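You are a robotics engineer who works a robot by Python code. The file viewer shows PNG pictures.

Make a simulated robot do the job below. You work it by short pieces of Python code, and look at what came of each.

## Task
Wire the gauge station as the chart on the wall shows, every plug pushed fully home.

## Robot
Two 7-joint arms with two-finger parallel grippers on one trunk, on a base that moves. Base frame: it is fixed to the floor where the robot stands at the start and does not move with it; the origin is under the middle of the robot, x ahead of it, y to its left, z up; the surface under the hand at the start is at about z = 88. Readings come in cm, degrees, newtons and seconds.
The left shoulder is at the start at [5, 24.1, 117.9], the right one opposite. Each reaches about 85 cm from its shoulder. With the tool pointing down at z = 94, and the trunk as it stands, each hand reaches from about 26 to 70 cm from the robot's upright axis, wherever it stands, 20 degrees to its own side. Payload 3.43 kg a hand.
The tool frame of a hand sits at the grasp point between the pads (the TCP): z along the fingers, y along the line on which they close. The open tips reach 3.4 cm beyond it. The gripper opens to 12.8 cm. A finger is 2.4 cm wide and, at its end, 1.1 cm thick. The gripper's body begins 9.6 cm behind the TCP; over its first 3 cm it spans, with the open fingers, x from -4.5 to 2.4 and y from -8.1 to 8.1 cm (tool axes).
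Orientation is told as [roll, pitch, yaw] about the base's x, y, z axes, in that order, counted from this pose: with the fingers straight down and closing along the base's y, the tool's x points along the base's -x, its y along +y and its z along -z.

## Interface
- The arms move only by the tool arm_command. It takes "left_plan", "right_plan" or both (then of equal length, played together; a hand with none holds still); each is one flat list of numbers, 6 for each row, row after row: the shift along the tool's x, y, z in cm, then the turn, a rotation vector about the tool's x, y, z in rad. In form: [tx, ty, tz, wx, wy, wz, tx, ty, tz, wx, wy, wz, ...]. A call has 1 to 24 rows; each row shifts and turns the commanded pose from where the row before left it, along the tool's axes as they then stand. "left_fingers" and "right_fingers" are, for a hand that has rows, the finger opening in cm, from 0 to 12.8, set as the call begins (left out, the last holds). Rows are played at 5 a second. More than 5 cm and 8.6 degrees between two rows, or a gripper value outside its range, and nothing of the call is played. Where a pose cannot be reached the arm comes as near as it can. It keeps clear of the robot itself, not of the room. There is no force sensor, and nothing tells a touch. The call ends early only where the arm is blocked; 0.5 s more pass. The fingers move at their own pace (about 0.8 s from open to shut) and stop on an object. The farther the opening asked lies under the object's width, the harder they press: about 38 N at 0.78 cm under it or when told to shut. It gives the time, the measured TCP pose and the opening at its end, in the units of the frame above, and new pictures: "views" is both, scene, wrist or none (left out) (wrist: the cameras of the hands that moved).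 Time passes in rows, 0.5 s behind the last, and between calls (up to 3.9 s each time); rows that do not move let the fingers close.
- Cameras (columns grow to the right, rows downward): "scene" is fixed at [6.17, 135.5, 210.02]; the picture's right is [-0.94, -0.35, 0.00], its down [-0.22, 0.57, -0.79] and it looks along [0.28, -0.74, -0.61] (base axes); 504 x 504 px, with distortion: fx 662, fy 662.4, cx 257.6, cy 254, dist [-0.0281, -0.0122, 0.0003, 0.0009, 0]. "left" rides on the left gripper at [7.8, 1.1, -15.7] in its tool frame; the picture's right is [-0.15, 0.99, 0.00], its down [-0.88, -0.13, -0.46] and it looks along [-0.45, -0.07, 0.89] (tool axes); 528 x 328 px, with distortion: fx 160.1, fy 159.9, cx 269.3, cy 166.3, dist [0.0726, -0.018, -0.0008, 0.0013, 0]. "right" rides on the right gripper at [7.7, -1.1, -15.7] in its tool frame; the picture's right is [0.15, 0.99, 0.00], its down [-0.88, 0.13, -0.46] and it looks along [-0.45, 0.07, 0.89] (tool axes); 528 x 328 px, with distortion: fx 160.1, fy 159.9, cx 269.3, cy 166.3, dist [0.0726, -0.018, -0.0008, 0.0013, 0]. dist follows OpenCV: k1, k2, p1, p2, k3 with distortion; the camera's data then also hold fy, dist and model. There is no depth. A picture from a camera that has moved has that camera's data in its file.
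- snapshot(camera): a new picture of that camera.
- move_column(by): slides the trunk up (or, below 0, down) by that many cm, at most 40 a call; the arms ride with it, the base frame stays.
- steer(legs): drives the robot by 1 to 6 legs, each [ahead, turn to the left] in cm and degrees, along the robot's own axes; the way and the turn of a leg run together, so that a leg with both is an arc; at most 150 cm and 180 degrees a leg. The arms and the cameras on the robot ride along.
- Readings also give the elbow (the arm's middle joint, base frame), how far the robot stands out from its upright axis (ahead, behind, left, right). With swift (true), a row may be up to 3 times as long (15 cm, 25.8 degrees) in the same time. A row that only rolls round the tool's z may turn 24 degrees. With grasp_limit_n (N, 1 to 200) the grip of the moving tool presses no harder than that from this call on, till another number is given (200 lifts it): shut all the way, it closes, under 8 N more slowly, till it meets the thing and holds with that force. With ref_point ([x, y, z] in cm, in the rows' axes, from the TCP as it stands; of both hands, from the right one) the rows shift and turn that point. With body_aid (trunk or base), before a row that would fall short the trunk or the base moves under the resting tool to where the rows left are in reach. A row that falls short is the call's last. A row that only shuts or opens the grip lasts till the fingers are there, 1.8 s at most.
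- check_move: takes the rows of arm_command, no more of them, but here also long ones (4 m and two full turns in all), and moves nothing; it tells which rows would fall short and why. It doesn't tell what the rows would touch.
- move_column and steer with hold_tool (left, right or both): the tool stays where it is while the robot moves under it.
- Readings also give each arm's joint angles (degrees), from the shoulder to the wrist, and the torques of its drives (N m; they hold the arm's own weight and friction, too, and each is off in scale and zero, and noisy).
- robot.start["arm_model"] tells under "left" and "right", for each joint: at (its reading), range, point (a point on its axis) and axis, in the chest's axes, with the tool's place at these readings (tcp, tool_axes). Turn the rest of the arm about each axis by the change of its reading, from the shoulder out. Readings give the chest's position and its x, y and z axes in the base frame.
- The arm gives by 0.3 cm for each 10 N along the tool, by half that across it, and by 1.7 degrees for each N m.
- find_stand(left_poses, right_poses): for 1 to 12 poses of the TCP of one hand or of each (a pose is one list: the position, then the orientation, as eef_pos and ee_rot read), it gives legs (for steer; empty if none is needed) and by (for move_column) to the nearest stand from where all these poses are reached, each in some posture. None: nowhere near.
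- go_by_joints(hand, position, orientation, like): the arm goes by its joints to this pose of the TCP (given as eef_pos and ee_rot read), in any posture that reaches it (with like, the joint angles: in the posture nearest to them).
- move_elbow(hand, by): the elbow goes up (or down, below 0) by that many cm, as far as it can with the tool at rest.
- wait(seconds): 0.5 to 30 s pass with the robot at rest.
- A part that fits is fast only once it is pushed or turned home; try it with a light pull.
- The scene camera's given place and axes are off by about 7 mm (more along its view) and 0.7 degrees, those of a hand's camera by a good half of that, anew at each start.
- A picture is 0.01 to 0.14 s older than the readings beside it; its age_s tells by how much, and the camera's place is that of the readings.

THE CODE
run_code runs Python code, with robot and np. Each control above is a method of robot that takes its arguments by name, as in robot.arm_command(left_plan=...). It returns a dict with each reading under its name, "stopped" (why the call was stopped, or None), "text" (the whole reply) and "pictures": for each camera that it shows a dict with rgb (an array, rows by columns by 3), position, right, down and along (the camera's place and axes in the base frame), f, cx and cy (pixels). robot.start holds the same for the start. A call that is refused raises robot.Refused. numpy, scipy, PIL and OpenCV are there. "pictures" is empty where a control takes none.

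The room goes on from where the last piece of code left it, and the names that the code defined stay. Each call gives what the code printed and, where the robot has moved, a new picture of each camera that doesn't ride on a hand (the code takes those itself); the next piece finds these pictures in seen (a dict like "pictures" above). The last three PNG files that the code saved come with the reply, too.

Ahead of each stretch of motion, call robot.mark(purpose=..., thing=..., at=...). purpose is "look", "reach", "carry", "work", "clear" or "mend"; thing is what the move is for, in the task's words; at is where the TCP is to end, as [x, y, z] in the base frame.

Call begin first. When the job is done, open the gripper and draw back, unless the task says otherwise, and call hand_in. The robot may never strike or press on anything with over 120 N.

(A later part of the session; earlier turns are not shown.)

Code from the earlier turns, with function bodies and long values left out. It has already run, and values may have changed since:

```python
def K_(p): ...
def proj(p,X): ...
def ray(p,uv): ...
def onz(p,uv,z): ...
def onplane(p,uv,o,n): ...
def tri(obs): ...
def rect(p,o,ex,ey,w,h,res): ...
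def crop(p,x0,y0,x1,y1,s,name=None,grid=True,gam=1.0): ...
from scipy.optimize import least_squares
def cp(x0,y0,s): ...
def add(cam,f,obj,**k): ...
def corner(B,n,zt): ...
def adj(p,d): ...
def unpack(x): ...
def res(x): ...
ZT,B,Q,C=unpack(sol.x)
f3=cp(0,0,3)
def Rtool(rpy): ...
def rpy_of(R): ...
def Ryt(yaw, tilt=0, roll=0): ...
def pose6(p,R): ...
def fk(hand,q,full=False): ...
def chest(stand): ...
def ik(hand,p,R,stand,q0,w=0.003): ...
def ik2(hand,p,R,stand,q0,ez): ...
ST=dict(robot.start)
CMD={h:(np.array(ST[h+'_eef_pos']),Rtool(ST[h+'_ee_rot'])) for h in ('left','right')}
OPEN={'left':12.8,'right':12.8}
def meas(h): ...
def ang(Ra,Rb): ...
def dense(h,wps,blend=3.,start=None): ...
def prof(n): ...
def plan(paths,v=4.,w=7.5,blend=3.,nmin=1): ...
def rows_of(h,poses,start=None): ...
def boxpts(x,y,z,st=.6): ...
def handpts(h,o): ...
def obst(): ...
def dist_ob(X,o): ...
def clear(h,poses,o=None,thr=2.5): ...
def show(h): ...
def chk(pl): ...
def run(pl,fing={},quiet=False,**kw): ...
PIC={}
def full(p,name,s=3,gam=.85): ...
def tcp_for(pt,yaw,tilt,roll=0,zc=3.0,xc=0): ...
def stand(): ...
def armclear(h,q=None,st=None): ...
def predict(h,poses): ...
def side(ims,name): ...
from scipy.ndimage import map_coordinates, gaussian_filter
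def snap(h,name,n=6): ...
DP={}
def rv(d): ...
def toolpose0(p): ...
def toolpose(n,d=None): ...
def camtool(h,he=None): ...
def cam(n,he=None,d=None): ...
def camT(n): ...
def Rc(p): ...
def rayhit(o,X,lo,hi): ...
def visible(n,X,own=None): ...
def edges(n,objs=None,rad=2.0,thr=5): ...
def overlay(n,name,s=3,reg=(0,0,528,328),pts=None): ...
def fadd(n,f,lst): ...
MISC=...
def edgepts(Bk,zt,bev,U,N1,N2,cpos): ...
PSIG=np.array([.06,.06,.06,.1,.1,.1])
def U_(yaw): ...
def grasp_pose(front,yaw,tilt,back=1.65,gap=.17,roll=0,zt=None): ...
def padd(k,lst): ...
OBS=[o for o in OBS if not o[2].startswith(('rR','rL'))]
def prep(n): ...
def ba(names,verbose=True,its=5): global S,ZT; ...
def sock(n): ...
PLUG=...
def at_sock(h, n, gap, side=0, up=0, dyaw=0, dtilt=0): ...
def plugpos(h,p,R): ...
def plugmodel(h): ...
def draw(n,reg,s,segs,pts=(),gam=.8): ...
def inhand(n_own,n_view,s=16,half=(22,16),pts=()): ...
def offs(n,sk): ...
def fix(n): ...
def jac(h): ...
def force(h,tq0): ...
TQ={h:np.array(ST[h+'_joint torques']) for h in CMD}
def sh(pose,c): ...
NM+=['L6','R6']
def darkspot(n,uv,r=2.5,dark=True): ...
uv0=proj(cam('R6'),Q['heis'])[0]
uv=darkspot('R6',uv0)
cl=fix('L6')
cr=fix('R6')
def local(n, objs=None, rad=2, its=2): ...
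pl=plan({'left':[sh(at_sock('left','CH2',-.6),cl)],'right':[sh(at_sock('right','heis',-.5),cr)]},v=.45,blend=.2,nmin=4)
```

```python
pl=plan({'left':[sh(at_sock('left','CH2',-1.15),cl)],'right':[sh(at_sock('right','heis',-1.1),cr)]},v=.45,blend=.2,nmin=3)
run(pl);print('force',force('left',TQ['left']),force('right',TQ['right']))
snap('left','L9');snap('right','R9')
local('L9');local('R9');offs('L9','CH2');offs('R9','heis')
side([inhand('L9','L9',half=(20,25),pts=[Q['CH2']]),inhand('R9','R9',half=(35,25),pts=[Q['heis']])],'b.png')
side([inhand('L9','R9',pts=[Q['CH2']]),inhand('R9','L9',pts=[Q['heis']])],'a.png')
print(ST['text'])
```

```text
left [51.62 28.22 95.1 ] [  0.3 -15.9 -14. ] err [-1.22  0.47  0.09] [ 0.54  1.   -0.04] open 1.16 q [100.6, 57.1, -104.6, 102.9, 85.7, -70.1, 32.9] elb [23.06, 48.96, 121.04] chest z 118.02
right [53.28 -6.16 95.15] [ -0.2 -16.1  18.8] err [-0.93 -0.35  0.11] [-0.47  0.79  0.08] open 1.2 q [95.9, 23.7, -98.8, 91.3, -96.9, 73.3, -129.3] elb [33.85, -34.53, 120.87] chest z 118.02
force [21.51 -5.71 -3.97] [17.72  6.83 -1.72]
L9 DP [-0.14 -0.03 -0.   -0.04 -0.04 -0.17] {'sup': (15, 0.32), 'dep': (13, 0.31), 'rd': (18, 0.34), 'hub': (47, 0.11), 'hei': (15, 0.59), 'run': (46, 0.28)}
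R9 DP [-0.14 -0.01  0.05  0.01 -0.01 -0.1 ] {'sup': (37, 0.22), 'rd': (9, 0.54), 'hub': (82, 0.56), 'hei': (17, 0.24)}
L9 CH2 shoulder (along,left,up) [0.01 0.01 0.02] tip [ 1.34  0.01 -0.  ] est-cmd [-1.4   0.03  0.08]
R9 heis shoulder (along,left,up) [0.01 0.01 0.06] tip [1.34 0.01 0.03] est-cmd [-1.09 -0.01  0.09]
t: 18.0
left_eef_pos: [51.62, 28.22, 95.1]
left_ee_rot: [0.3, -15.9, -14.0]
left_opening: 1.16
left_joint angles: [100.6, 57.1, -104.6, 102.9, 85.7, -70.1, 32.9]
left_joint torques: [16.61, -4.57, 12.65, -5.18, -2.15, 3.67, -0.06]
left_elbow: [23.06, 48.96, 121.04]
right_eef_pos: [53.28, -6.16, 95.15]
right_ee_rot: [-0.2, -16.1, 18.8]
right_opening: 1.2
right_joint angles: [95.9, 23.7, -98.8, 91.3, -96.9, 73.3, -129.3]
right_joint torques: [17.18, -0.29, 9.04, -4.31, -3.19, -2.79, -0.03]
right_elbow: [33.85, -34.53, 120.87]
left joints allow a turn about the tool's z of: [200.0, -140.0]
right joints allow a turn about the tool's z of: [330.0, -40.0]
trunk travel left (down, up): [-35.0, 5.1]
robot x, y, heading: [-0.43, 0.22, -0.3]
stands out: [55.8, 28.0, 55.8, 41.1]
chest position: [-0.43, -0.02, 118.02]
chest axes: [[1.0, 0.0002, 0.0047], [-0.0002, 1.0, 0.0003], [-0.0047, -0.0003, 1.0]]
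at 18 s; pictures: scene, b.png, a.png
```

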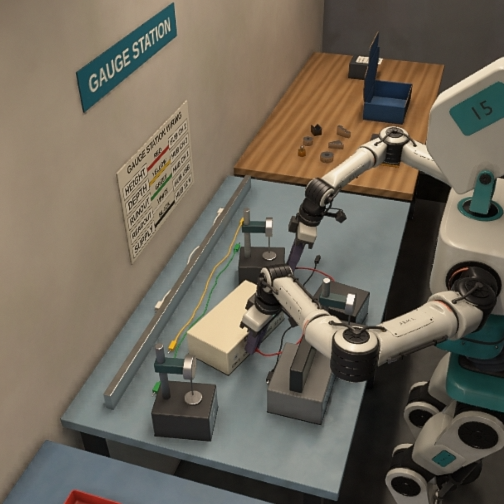

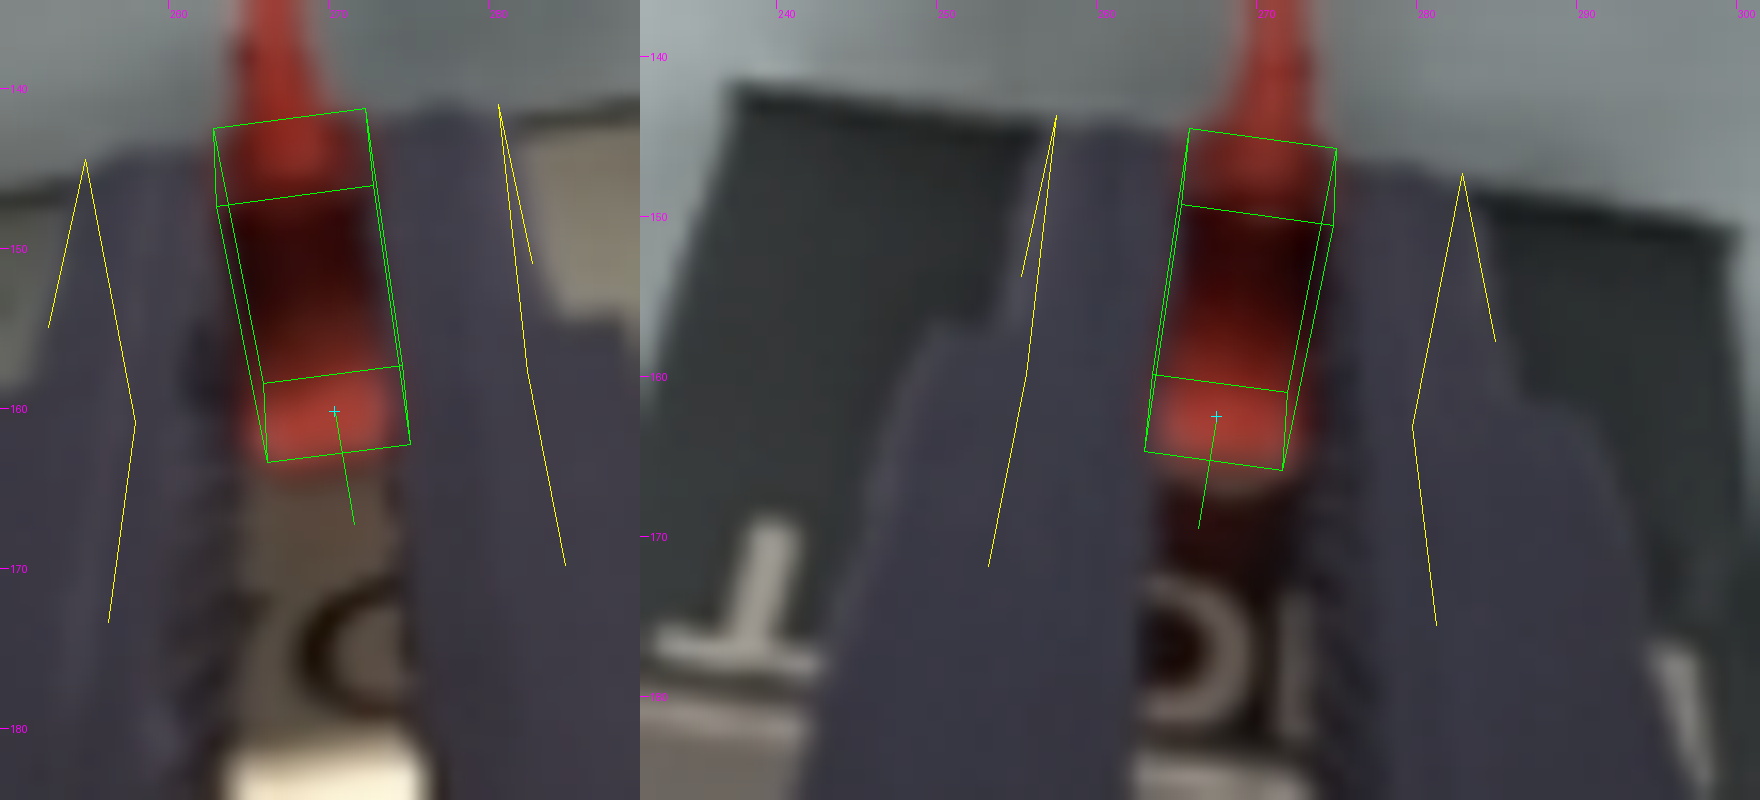

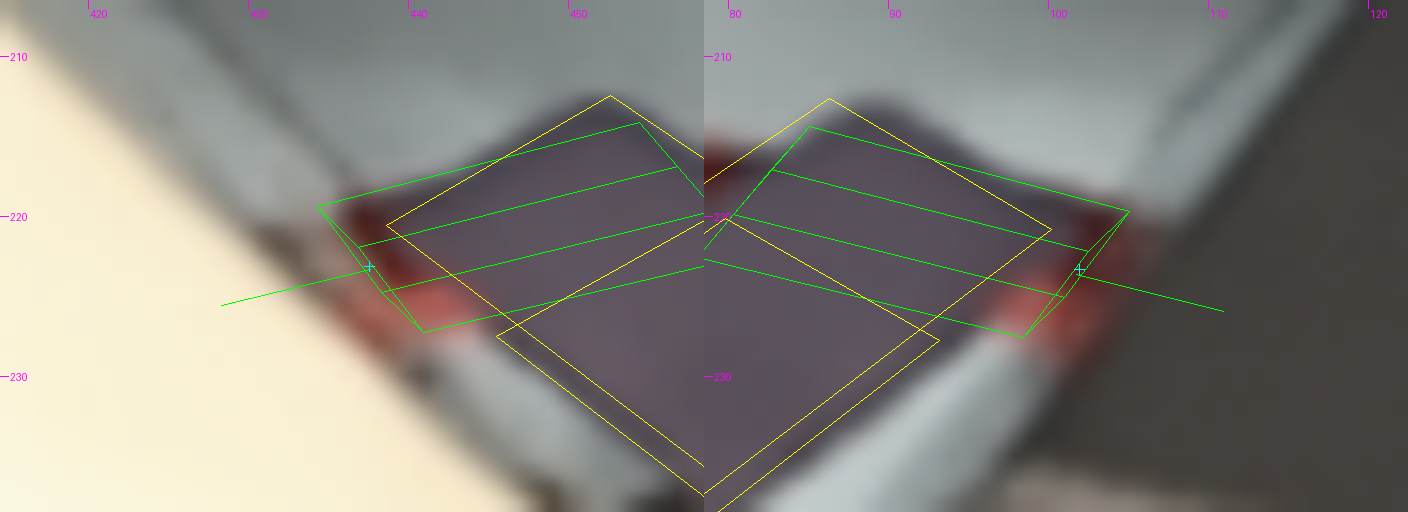

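```python
pl=plan({'left':[sh(at_sock('left','CH2',.25),cl)],'right':[sh(at_sock('right','heis',.25),cr)]},v=.6,blend=.2,nmin=3)
robot.mark(purpose='work',thing='light pull on the red plugs',at=list(map(float,pl['left'][-1][0])))
run(pl);print('force',force('left',TQ['left']),force('right',TQ['right']))
snap('left','L10');snap('right','R10')
local('L10');local('R10');offs('L10','CH2');offs('R10','heis')
side([inhand('L10','R10',pts=[Q['CH2']]),inhand('R10','L10',pts=[Q['heis']])],'a.png')
full(PIC['L10'],'b.png');full(PIC['R10'],'c.png')
```

```text
left [51.48 28.05 95.  ] [  0.1 -17.4 -14.1] err [-0.   -0.03 -0.01] [-0.   -0.41 -0.19] open 1.16 q [100.6, 59.2, -104.3, 105.8, 84.1, -68.9, 33.8] elb [22.48, 49.7, 120.71] chest z 118.07
right [53.3  -6.17 95.02] [  0.1 -17.4  18.6] err [ 0.37  0.08 -0.02] [ 0.22 -0.35 -0.03] open 1.2 q [96.1, 25.2, -98.8, 94.6, -98.9, 72.3, -127.1] elb [33.74, -35.19, 120.76] chest z 118.07
force [-3.62  3.12  1.51] [-4.78 -4.71  0.4 ]
L10 DP [-0.04 -0.01  0.08  0.03 -0.01 -0.19] {'sup': (18, 0.09), 'dep': (21, 0.25), 'rd': (17, 0.43), 'hub': (53, 0.16), 'hei': (16, 0.58), 'run': (41, 0.3)}
R10 DP [-0.14 -0.08  0.06  0.01  0.01  0.03] {'sup': (30, 0.28), 'rd': (9, 0.23), 'hub': (80, 0.57), 'hei': (17, 0.35)}
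L10 CH2 shoulder (along,left,up) [-0.01 -0.02  0.02] tip [ 1.32 -0.03  0.03] est-cmd [-0.03 -0.    0.08]
R10 heis shoulder (along,left,up) [0.02 0.03 0.02] tip [1.35 0.04 0.03] est-cmd [0.27 0.01 0.06]
at 19 s; pictures: scene, a.png, b.png, c.png
```

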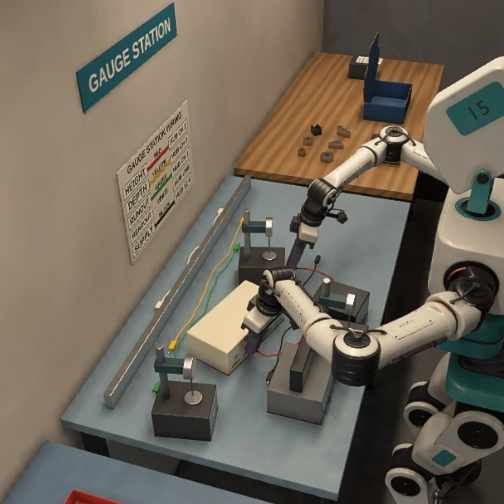

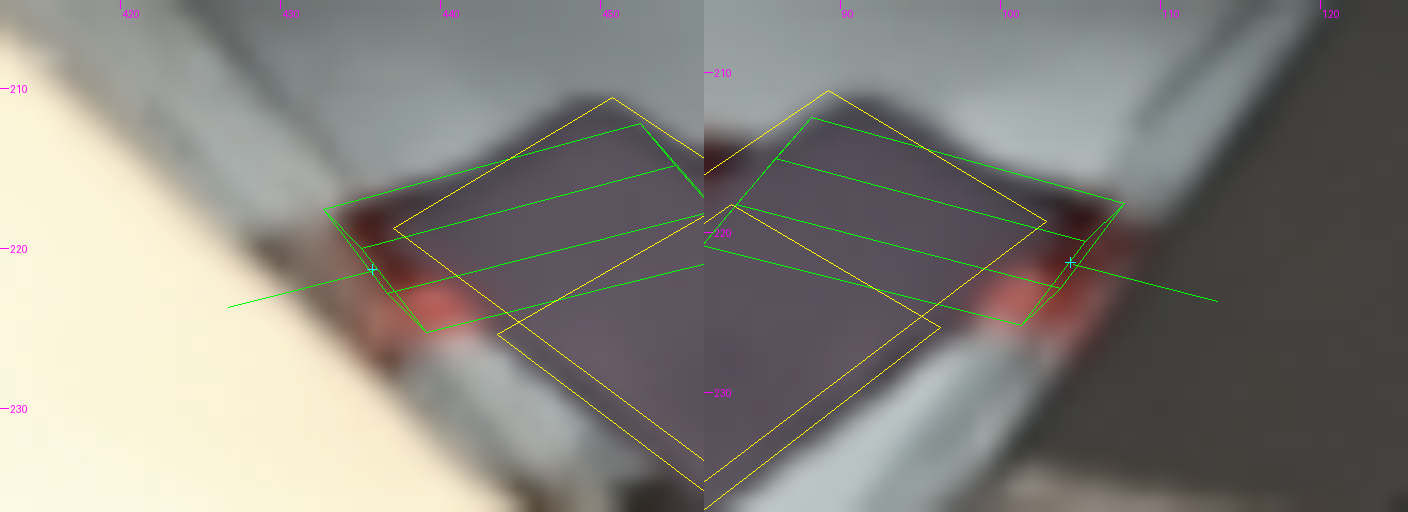

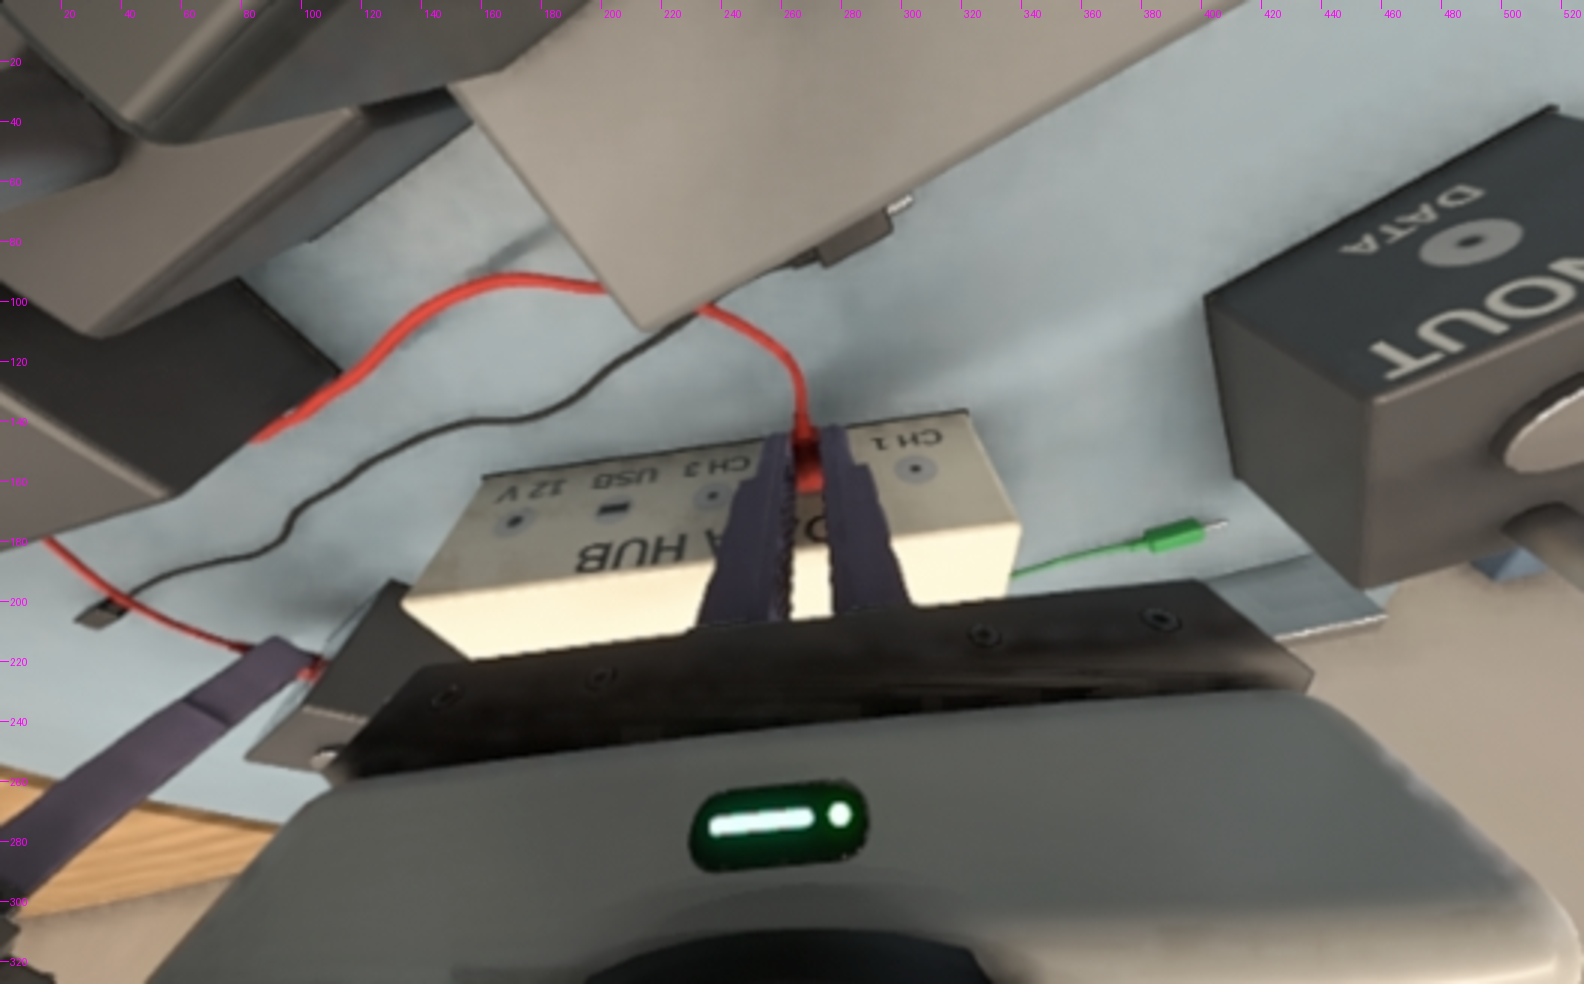

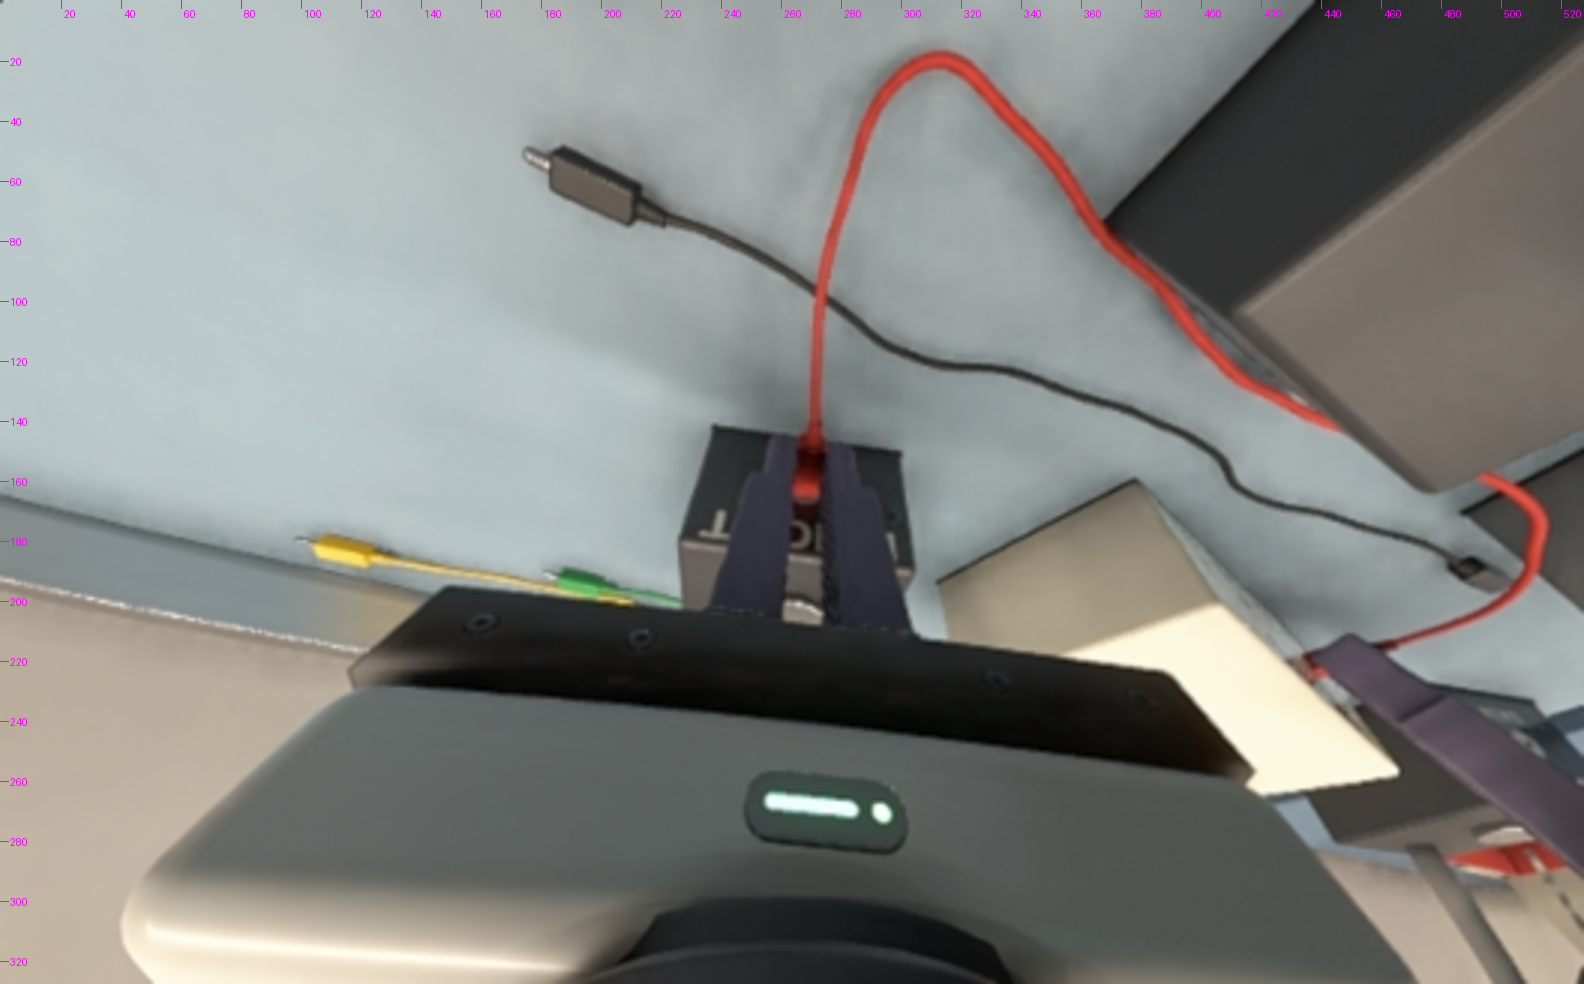

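```python
Sn=snap('scene','S1',16);S1=adj(Sn,MISC['sc'])
side([crop(Sn,145,280,185,320,16),crop(Sn,180,200,235,272,12)],'a.png')
side([crop(Sn,95,375,135,415,16),crop(Sn,225,165,265,205,16)],'b.png')
qL=camtool('left');qR=camtool('right')
for q,uvs in ((qL,[(321,772),(1313,680),(420,666),(1203,578)]),(qR,[(350,672),(1254,772),(441,587),(1168,672)])):
    print([onplane(q,f3(*uv),[2.2,0,0],[1,0,0]) for uv in uvs])
print([onplane(qL,cp(240,120,13)(*uv),[1.15,0,0],[1,0,0]) for uv in [(548,305),(590,455),(640,452),(750,760),(100,512),(152,505)]])
```

```text
[array([  2.2 ,  -6.36, -11.42]), array([  2.2 ,   6.26, -11.52]), array([ 2.2 , -6.39, -9.57]), array([ 2.2 ,  6.43, -9.55])]
[array([  2.2 ,  -6.3 , -11.42]), array([  2.2 ,   6.33, -11.45]), array([ 2.2 , -6.37, -9.62]), array([ 2.2 ,  6.35, -9.59])]
[array([1.15, 1.7 , 2.58]), array([ 1.15,  1.76, -1.  ]), array([ 1.15,  2.14, -1.06]), array([ 1.15,  2.25, -5.64]), array([ 1.15, -2.11, -0.87]), array([ 1.15, -1.69, -0.86])]
at 19 s; pictures: a.png, b.png
```

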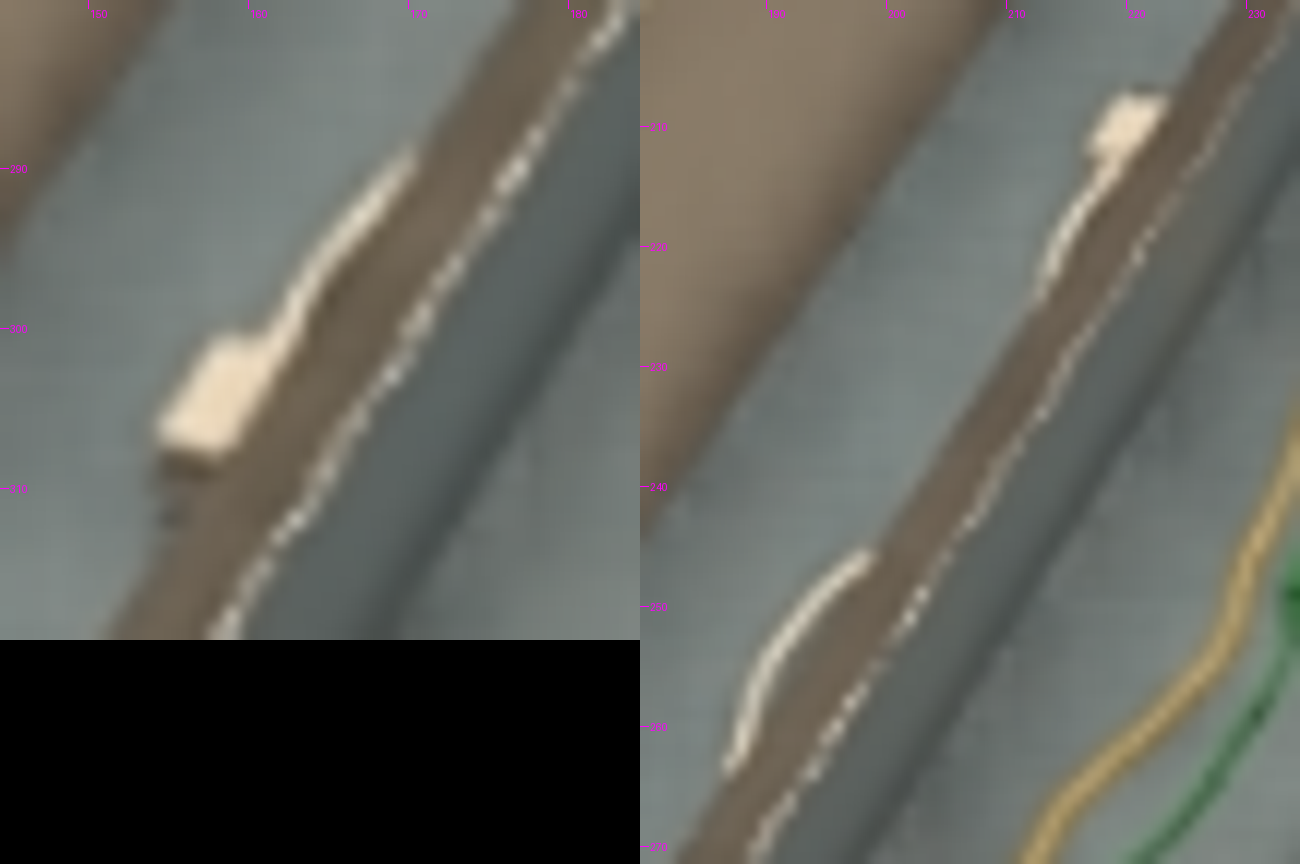

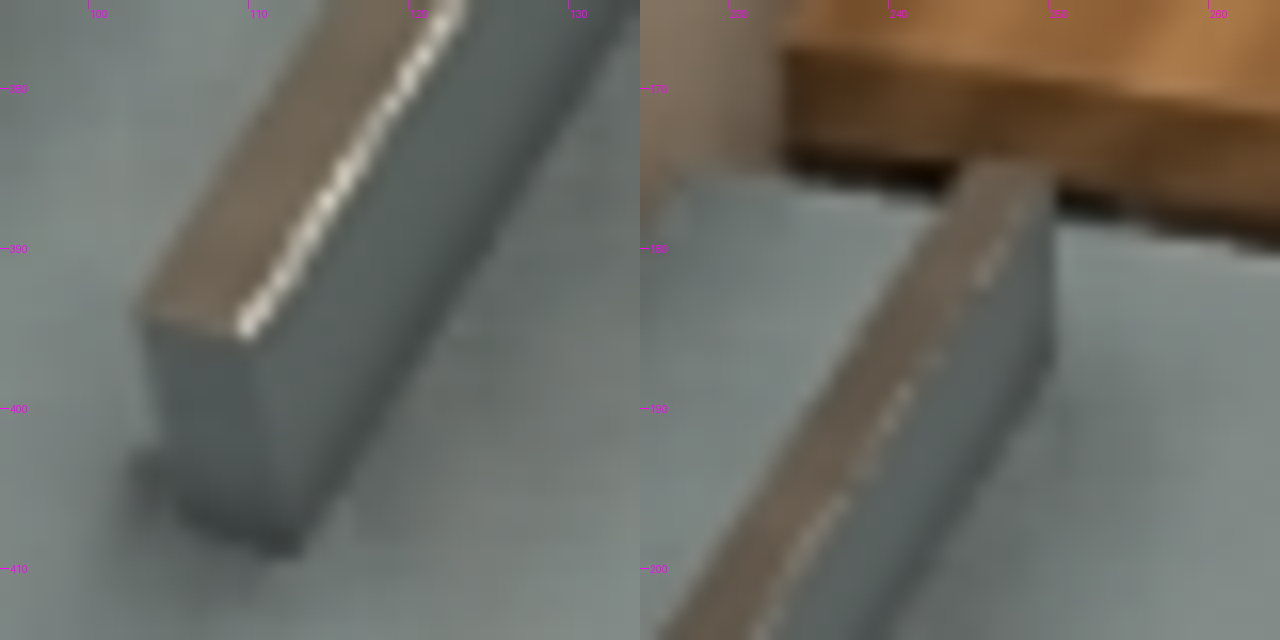

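```python
TY=np.degrees(np.arctan2(Q['chartBR'][0]-Q['chartBL'][0],Q['chartBL'][1]-Q['chartBR'][1]));print(TY)
TY=3.85
def sy(X): X=np.array(X);return np.array([X@U_(TY),X@U_(TY+90),X[2]])
g1=cp(95,375,16);g2=cp(225,165,16);g3=cp(145,280,16);g4=cp(180,200,12)
print('chart',sy(Q['chartBL']),sy(Q['chartBR']))
print('rail front bottom L',sy(onz(S1,g1(300,555),88)),'R',sy(onz(S1,g2(1057-640,368),88)),'R2',sy(onz(cam('R2'),f3(1294,592),88)),'R5',sy(onz(cam('R5'),f3(125,525),88)))
for hh in (4.8,5,5.3):
    print(hh,'top L',sy(onz(S1,g1(250,340),88+hh)),sy(onz(S1,g1(138,318),88+hh)),'top R',sy(onz(S1,g2(1055-640,170),88+hh)),sy(onz(S1,g2(968-640,160),88+hh)),'R2',sy(onz(cam('R2'),f3(1350,657),88+hh)),sy(onz(cam('R2'),f3(1375,659),88+hh)))
    print('   back edge mid',sy(onz(S1,g3(300,325),88+hh)),sy(onz(S1,g4(1160-640,118),88+hh)))
print('wL top far corners',sy(onz(S1,g3(157,442),88.8)),sy(onz(S1,g3(220,336),88.8)),'near',sy(onz(S1,g3(232,452),88.8)),'relief',sy(onz(S1,g3(280,338),88.5)))
print('wR top far corners',sy(onz(S1,g4(1086-640,152),88.8)),sy(onz(S1,g4(1122-640,94),88.8)),'near',sy(onz(S1,g4(1170-640,98),88.8)),'relief',sy(onz(S1,g4(1115-640,162),88.5)))
print('cable',[sy(onz(S1,g3(*u),88.2))[:2] for u in [(300,300),(340,240),(405,165)]],[sy(onz(S1,g4(u-640,v),88.2))[:2] for u,v in [(733,765),(750,705),(780,645),(820,595),(868,555),(1043,290),(1058,245),(1085,205)]])
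print('table back',sy(onz(S1,g3(60,170),88)),sy(onz(S1,g4(160,290),88)),sy(onz(cam('R1'),f3(417,113),88)),sy(onz(cam('R1'),f3(1000,195),88)))
```

```text
4.084416118987539
chart [ 91.24  13.38 102.14] [ 91.42 -30.88 101.26]
rail front bottom L [80.43 49.21 88.  ] R [ 80.17 -54.03  88.  ] R2 [ 80.51 -54.88  88.  ] R5 [ 80.16 -54.38  88.  ]
4.8 top L [80.41 49.25 92.8 ] [82.17 49.36 92.8 ] top R [ 80.23 -54.41  92.8 ] [ 82.19 -54.29  92.8 ] R2 [ 80.59 -54.86  92.8 ] [ 82.04 -54.79  92.8 ]
   back edge mid [82.38 14.86 92.8 ] [ 82.07 -31.37  92.8 ]
5 top L [80.3  49.39 93.  ] [82.05 49.5  93.  ] top R [ 80.12 -54.09  93.  ] [ 82.08 -53.97  93.  ] R2 [ 80.19 -54.57  93.  ] [ 81.62 -54.5   93.  ]
   back edge mid [82.27 15.06 93.  ] [ 81.96 -31.08  93.  ]
5.3 top L [80.14 49.61 93.3 ] [81.88 49.72 93.3 ] top R [ 79.96 -53.6   93.3 ] [ 81.91 -53.49  93.3 ] R2 [ 79.59 -54.14  93.3 ] [ 80.99 -54.07  93.3 ]
   back edge mid [82.1  15.37 93.3 ] [ 81.79 -30.66  93.3 ]
wL top far corners [85.77 14.29 88.8 ] [85.88 11.44 88.8 ] near [84.42 14.15 88.8 ] relief [85.02 10.88 88.5 ]
wR top far corners [ 85.72 -34.85  88.8 ] [ 85.77 -37.88  88.8 ] near [ 84.41 -38.06  88.8 ] relief [ 84.95 -35.03  88.5 ]
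cable [array([85.27,  9.54]), array([85.25,  7.85]), array([84.97,  5.63])] [array([84.9 , -7.24]), array([85.43, -9.64]), array([ 85.65, -12.2 ]), array([ 85.47, -14.47]), array([ 84.92, -16.43]), array([ 84.83, -29.03]), array([ 85.2 , -31.18]), array([ 85.17, -33.22])]
table back [90.97  7.32 88.  ] [ 91.3  -27.44  88.  ] [ 91.01 -60.44  88.  ] [91.37 -5.22 88.  ]
at 19 s; pictures: none, as the robot has not moved
```

```python
def handpts(h,o):
    sg=1 if h=='left' else -1;d={}
    f=np.vstack([boxpts((-1.2,1.2),(o/2,o/2+1.1),(-.9,3.4),.4),boxpts((-1.2,1.2),(o/2,o/2+1.6),(-9.6,-.9),.4)]);d['finger']=np.vstack([f,f*[1,-1,1]])
    d['body']=np.vstack([boxpts((-2.9,2.4),(-6.4,6.4),(-15,-9.6),1),boxpts((-4.5,-2.4),(-3.5,3.5),(-15.5,-10),1)])
    d['wrist']=boxpts((-3.3,3.3),(-3.3,3.3),(-27,-15),1.2)
    cb=boxpts((-1.7,1.7),(-2.2,2.2),(-1.7,1.7),.7)@rv([0,-30,0]).T+[8.65,sg*1.1,-17.7]
    d['cam']=np.vstack([cb,boxpts((3,7),(-1.5,1.5),(-19.5,-17.5),1)])
    return d
def obst():
    O={}
    for k,b in B.items(): O[k]=(b[0],b[1],b[2],0,b[3],-b[4]/2,b[4]/2,0,b[5])
    for k in ('dep','run','hei'):
        b=B[k];O[k+'post']=(b[0],b[1],b[2],9.5,11.3,-.9,.9,0,24);O[k+'dial']=(b[0],b[1],b[2],3.0,5.0,-3,3,14.5,21.5);O[k+'arm']=(b[0],b[1],b[2],5,11.6,-1.1,1.1,16.5,20)
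    O['rail']=(0,0,TY,80.25,82.2,-54.5,49.4,0,5.0);O['wall']=(0,0,TY,91.3,110,-200,200,0,150);O['table']=(0,0,TY,25.1,91.2,-60.6,55.5,-3,0)
    O['wood']=(0,0,TY,25,92,-200,-64,-4,8)
    return O
side([crop(PIC['R10'],168,40,228,85,16,gam=.7),crop(PIC['R7'],178,50,238,95,16,gam=.7)],'a.png')
OPEN['right']=1.4
for tilt in (0,-4,-7):
    PLUG['tmp']=dict(F=Ryt(0,tilt).T@[1.9,0,.4]+[0,0,3.4],tilt=tilt,roll=0)
    print(tilt,[clear('right',[at_sock('tmp',n,g_) for g_ in (0,1.1,2.1)],1.4,2.5) for n in ('V12','USB')])
```

```text
0 [{('finger', 'hub'): (0.71, 0), ('cam', 'deppost'): (0.07, 2), ('cam', 'deparm'): (2.32, 2)}, {('finger', 'hub'): (0.71, 0), ('cam', 'deppost'): (-0.13, 2), ('cam', 'deparm'): (2.32, 2)}]
-4 [{('finger', 'hub'): (0.41, 0), ('cam', 'deppost'): (1.15, 2)}, {('finger', 'hub'): (0.41, 0), ('cam', 'deppost'): (1.14, 2)}]
-7 [{('finger', 'hub'): (0.19, 0), ('cam', 'deppost'): (2.31, 2)}, {('finger', 'hub'): (0.19, 0), ('cam', 'deppost'): (2.3, 2)}]
at 19 s; pictures: a.png
```

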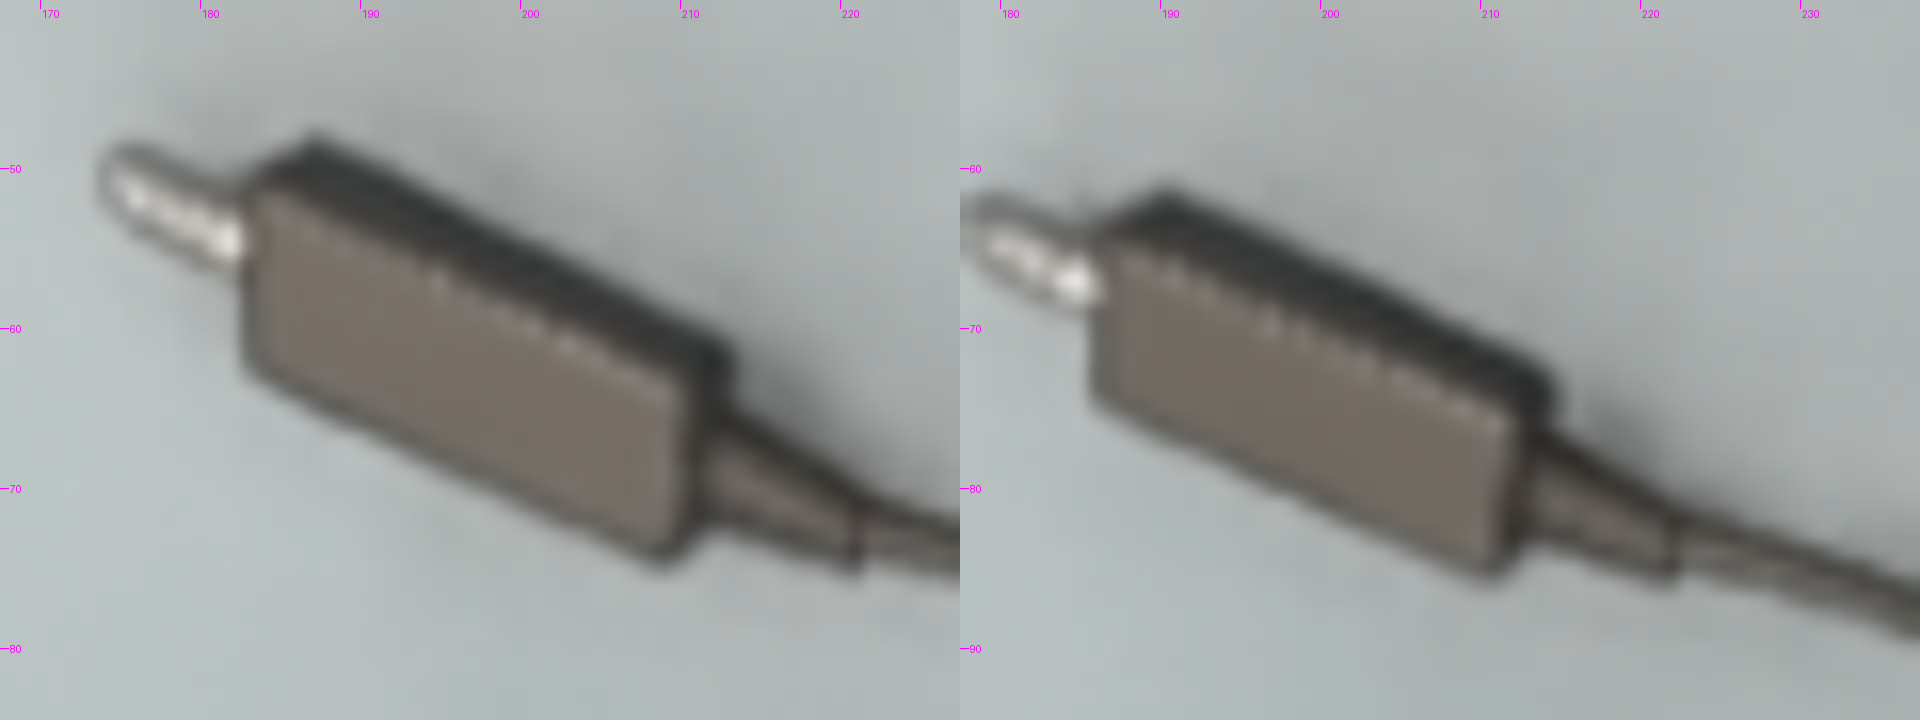

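```python
def pcorner(v,c):
    x,y,yaw,L_,W,Hh,pin=v;F=np.array([x,y,88+Hh/2])
    if c=='tip': return F+pin*U_(yaw)
    return F-(L_ if c[0]=='B' else 0)*U_(yaw)+{'L':.5,'R':-.5,'M':0}[c[1]]*W*U_(yaw+90)+[0,0,Hh/2 if c[2]=='T' else -Hh/2]
def fitplug(obs,v0,sig=(.3,.3,.3,.3)):
    cs={n:cam(n) for n,_,_ in obs}
    def f(v): return np.concatenate([(proj(cs[n],pcorner(v,c))[0]-uv)/.4 for n,c,uv in obs]+[(v[3:]-v0[3:])/np.array(sig)])
    s_=least_squares(f,np.array(v0,float));print('plug',s_.x,'res',np.abs(s_.fun[:-4]*.4).max().round(2));return s_.x
f=cp(168,40,16)
vk=fitplug([('R10',c,f(*uv)) for c,uv in dict(FRb=(316,128),FRT=(240,183),FLT=(240,372),BLT=(672,578),BRT=(690,378),BRb=(737,343),tip=(105,168)).items()],np.array([49,-18.5,-86,3,1.4,1.2,1.1]))
OPEN['left']=OPEN['right']=3.0
def up(h,d,back=0): 
    p,R=CMD[h];fw=-R[:,0].copy();fw[2]=0;fw/=np.linalg.norm(fw);return p+[0,0,d]-back*fw,R
pre=grasp_pose(vk[:2],vk[2],-4,back=1.9,zt=88+7.5)
pl=plan({'left':[up('left',6,.5),([47,31,110],Ryt(-10,10)),([36,36,117],Ryt(0,10))],'right':[up('right',5,1.),([47,-10,102.5],Ryt(-15,10)),(pre[0]-[8.5,0,0],pre[1])]})
for h in pl: pl[h]=[CMD[h]]*3+pl[h]
chk(pl)
for h in pl: predict(h,pl[h])
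```

```text
plug [ 49.23 -18.04 -85.89   2.64   1.14   1.15   1.02] res 0.82
rows 20
every row is in reach
left {('finger', 'hub'): (0.38, 0)}
right {('finger', 'hei'): (0.74, 2)}
pred left [ 130.   74.  -91.  114.  110. -112.   43.] 0.0 [ 13.  53. 125.] {}
pred right [104.  46. -98. 114. -78.  84. -27.] 0.0 [ 27. -45. 124.] {}
at 19 s; pictures: scene
```

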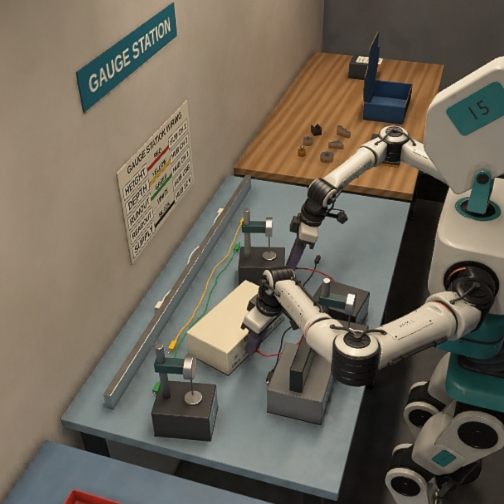

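```python
robot.mark(purpose='clear',thing='red lead',at=list(map(float,pl['right'][-1][0])))
run(pl,{'left':3.0,'right':3.0})
def resync(r):
    # carry the commanded poses along with the base
    old=stand();ST.update(r);new=stand()
    print('stand',np.array(new),ST['robot x, y, heading'],r['stopped'])
    for h in CMD: CMD[h]=meas(h)
snap('right','R11');snap('left','L11')
robot.mark(purpose='reach',thing='plug of the black lead',at=list(map(float,pre[0])))
r=robot.steer(legs=[[8.5,0]]);resync(r);print(r['text'])
full(snap('right','R12'),'a.png');full(snap('left','L12'),'b.png')
```

```text
left [ 35.87  36.   116.96] [-0.  -9.8  0.2] err [-0.13  0.   -0.04] [-0.   0.2  0.2] open 2.99 q [128.1, 74.3, -88.5, 113.5, 109.6, -112.9, 43.4] elb [13.2, 53.53, 124.67] chest z 118.13
right [ 40.68 -16.44  99.06] [ -0.1   3.8 -85.6] err [ 0.07 -0.06 -0.09] [-0.21  0.08  0.29] open 2.97 q [103.4, 45.9, -97.3, 113.9, -78.9, 85.0, -27.1] elb [27.55, -45.14, 123.09] chest z 118.13
stand [  8.45   0.03   0.   118.05] [8.26, 0.29, 0.0] None
t: 26.2
left_eef_pos: [44.22, 35.91, 116.9]
left_ee_rot: [0.2, -10.0, 0.2]
left_opening: 2.99
left_joint angles: [128.2, 74.4, -88.4, 113.8, 109.5, -112.8, 43.5]
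left_joint torques: [8.46, -5.11, 6.46, -3.06, -0.26, -0.05, -0.06]
left_elbow: [20.92, 53.05, 124.55]
right_eef_pos: [48.97, -16.51, 99.1]
right_ee_rot: [-0.1, 3.8, -85.6]
right_opening: 2.97
right_joint angles: [103.4, 45.9, -97.3, 113.9, -78.9, 85.0, -27.2]
right_joint torques: [11.55, -0.48, 5.9, -0.45, 0.14, -0.03, 0.0]
right_elbow: [35.53, -45.25, 123.15]
trunk travel left (down, up): [-35.2, 4.9]
robot x, y, heading: [8.26, 0.29, 0.0]
stands out: [47.5, 28.0, 59.7, 51.2]
chest position: [8.45, 0.03, 118.05]
chest axes: [[1.0, 0.0, -0.0005], [0.0, 1.0, 0.0], [0.0005, 0.0, 1.0]]
at 26 s; pictures: scene, a.png, b.png
```

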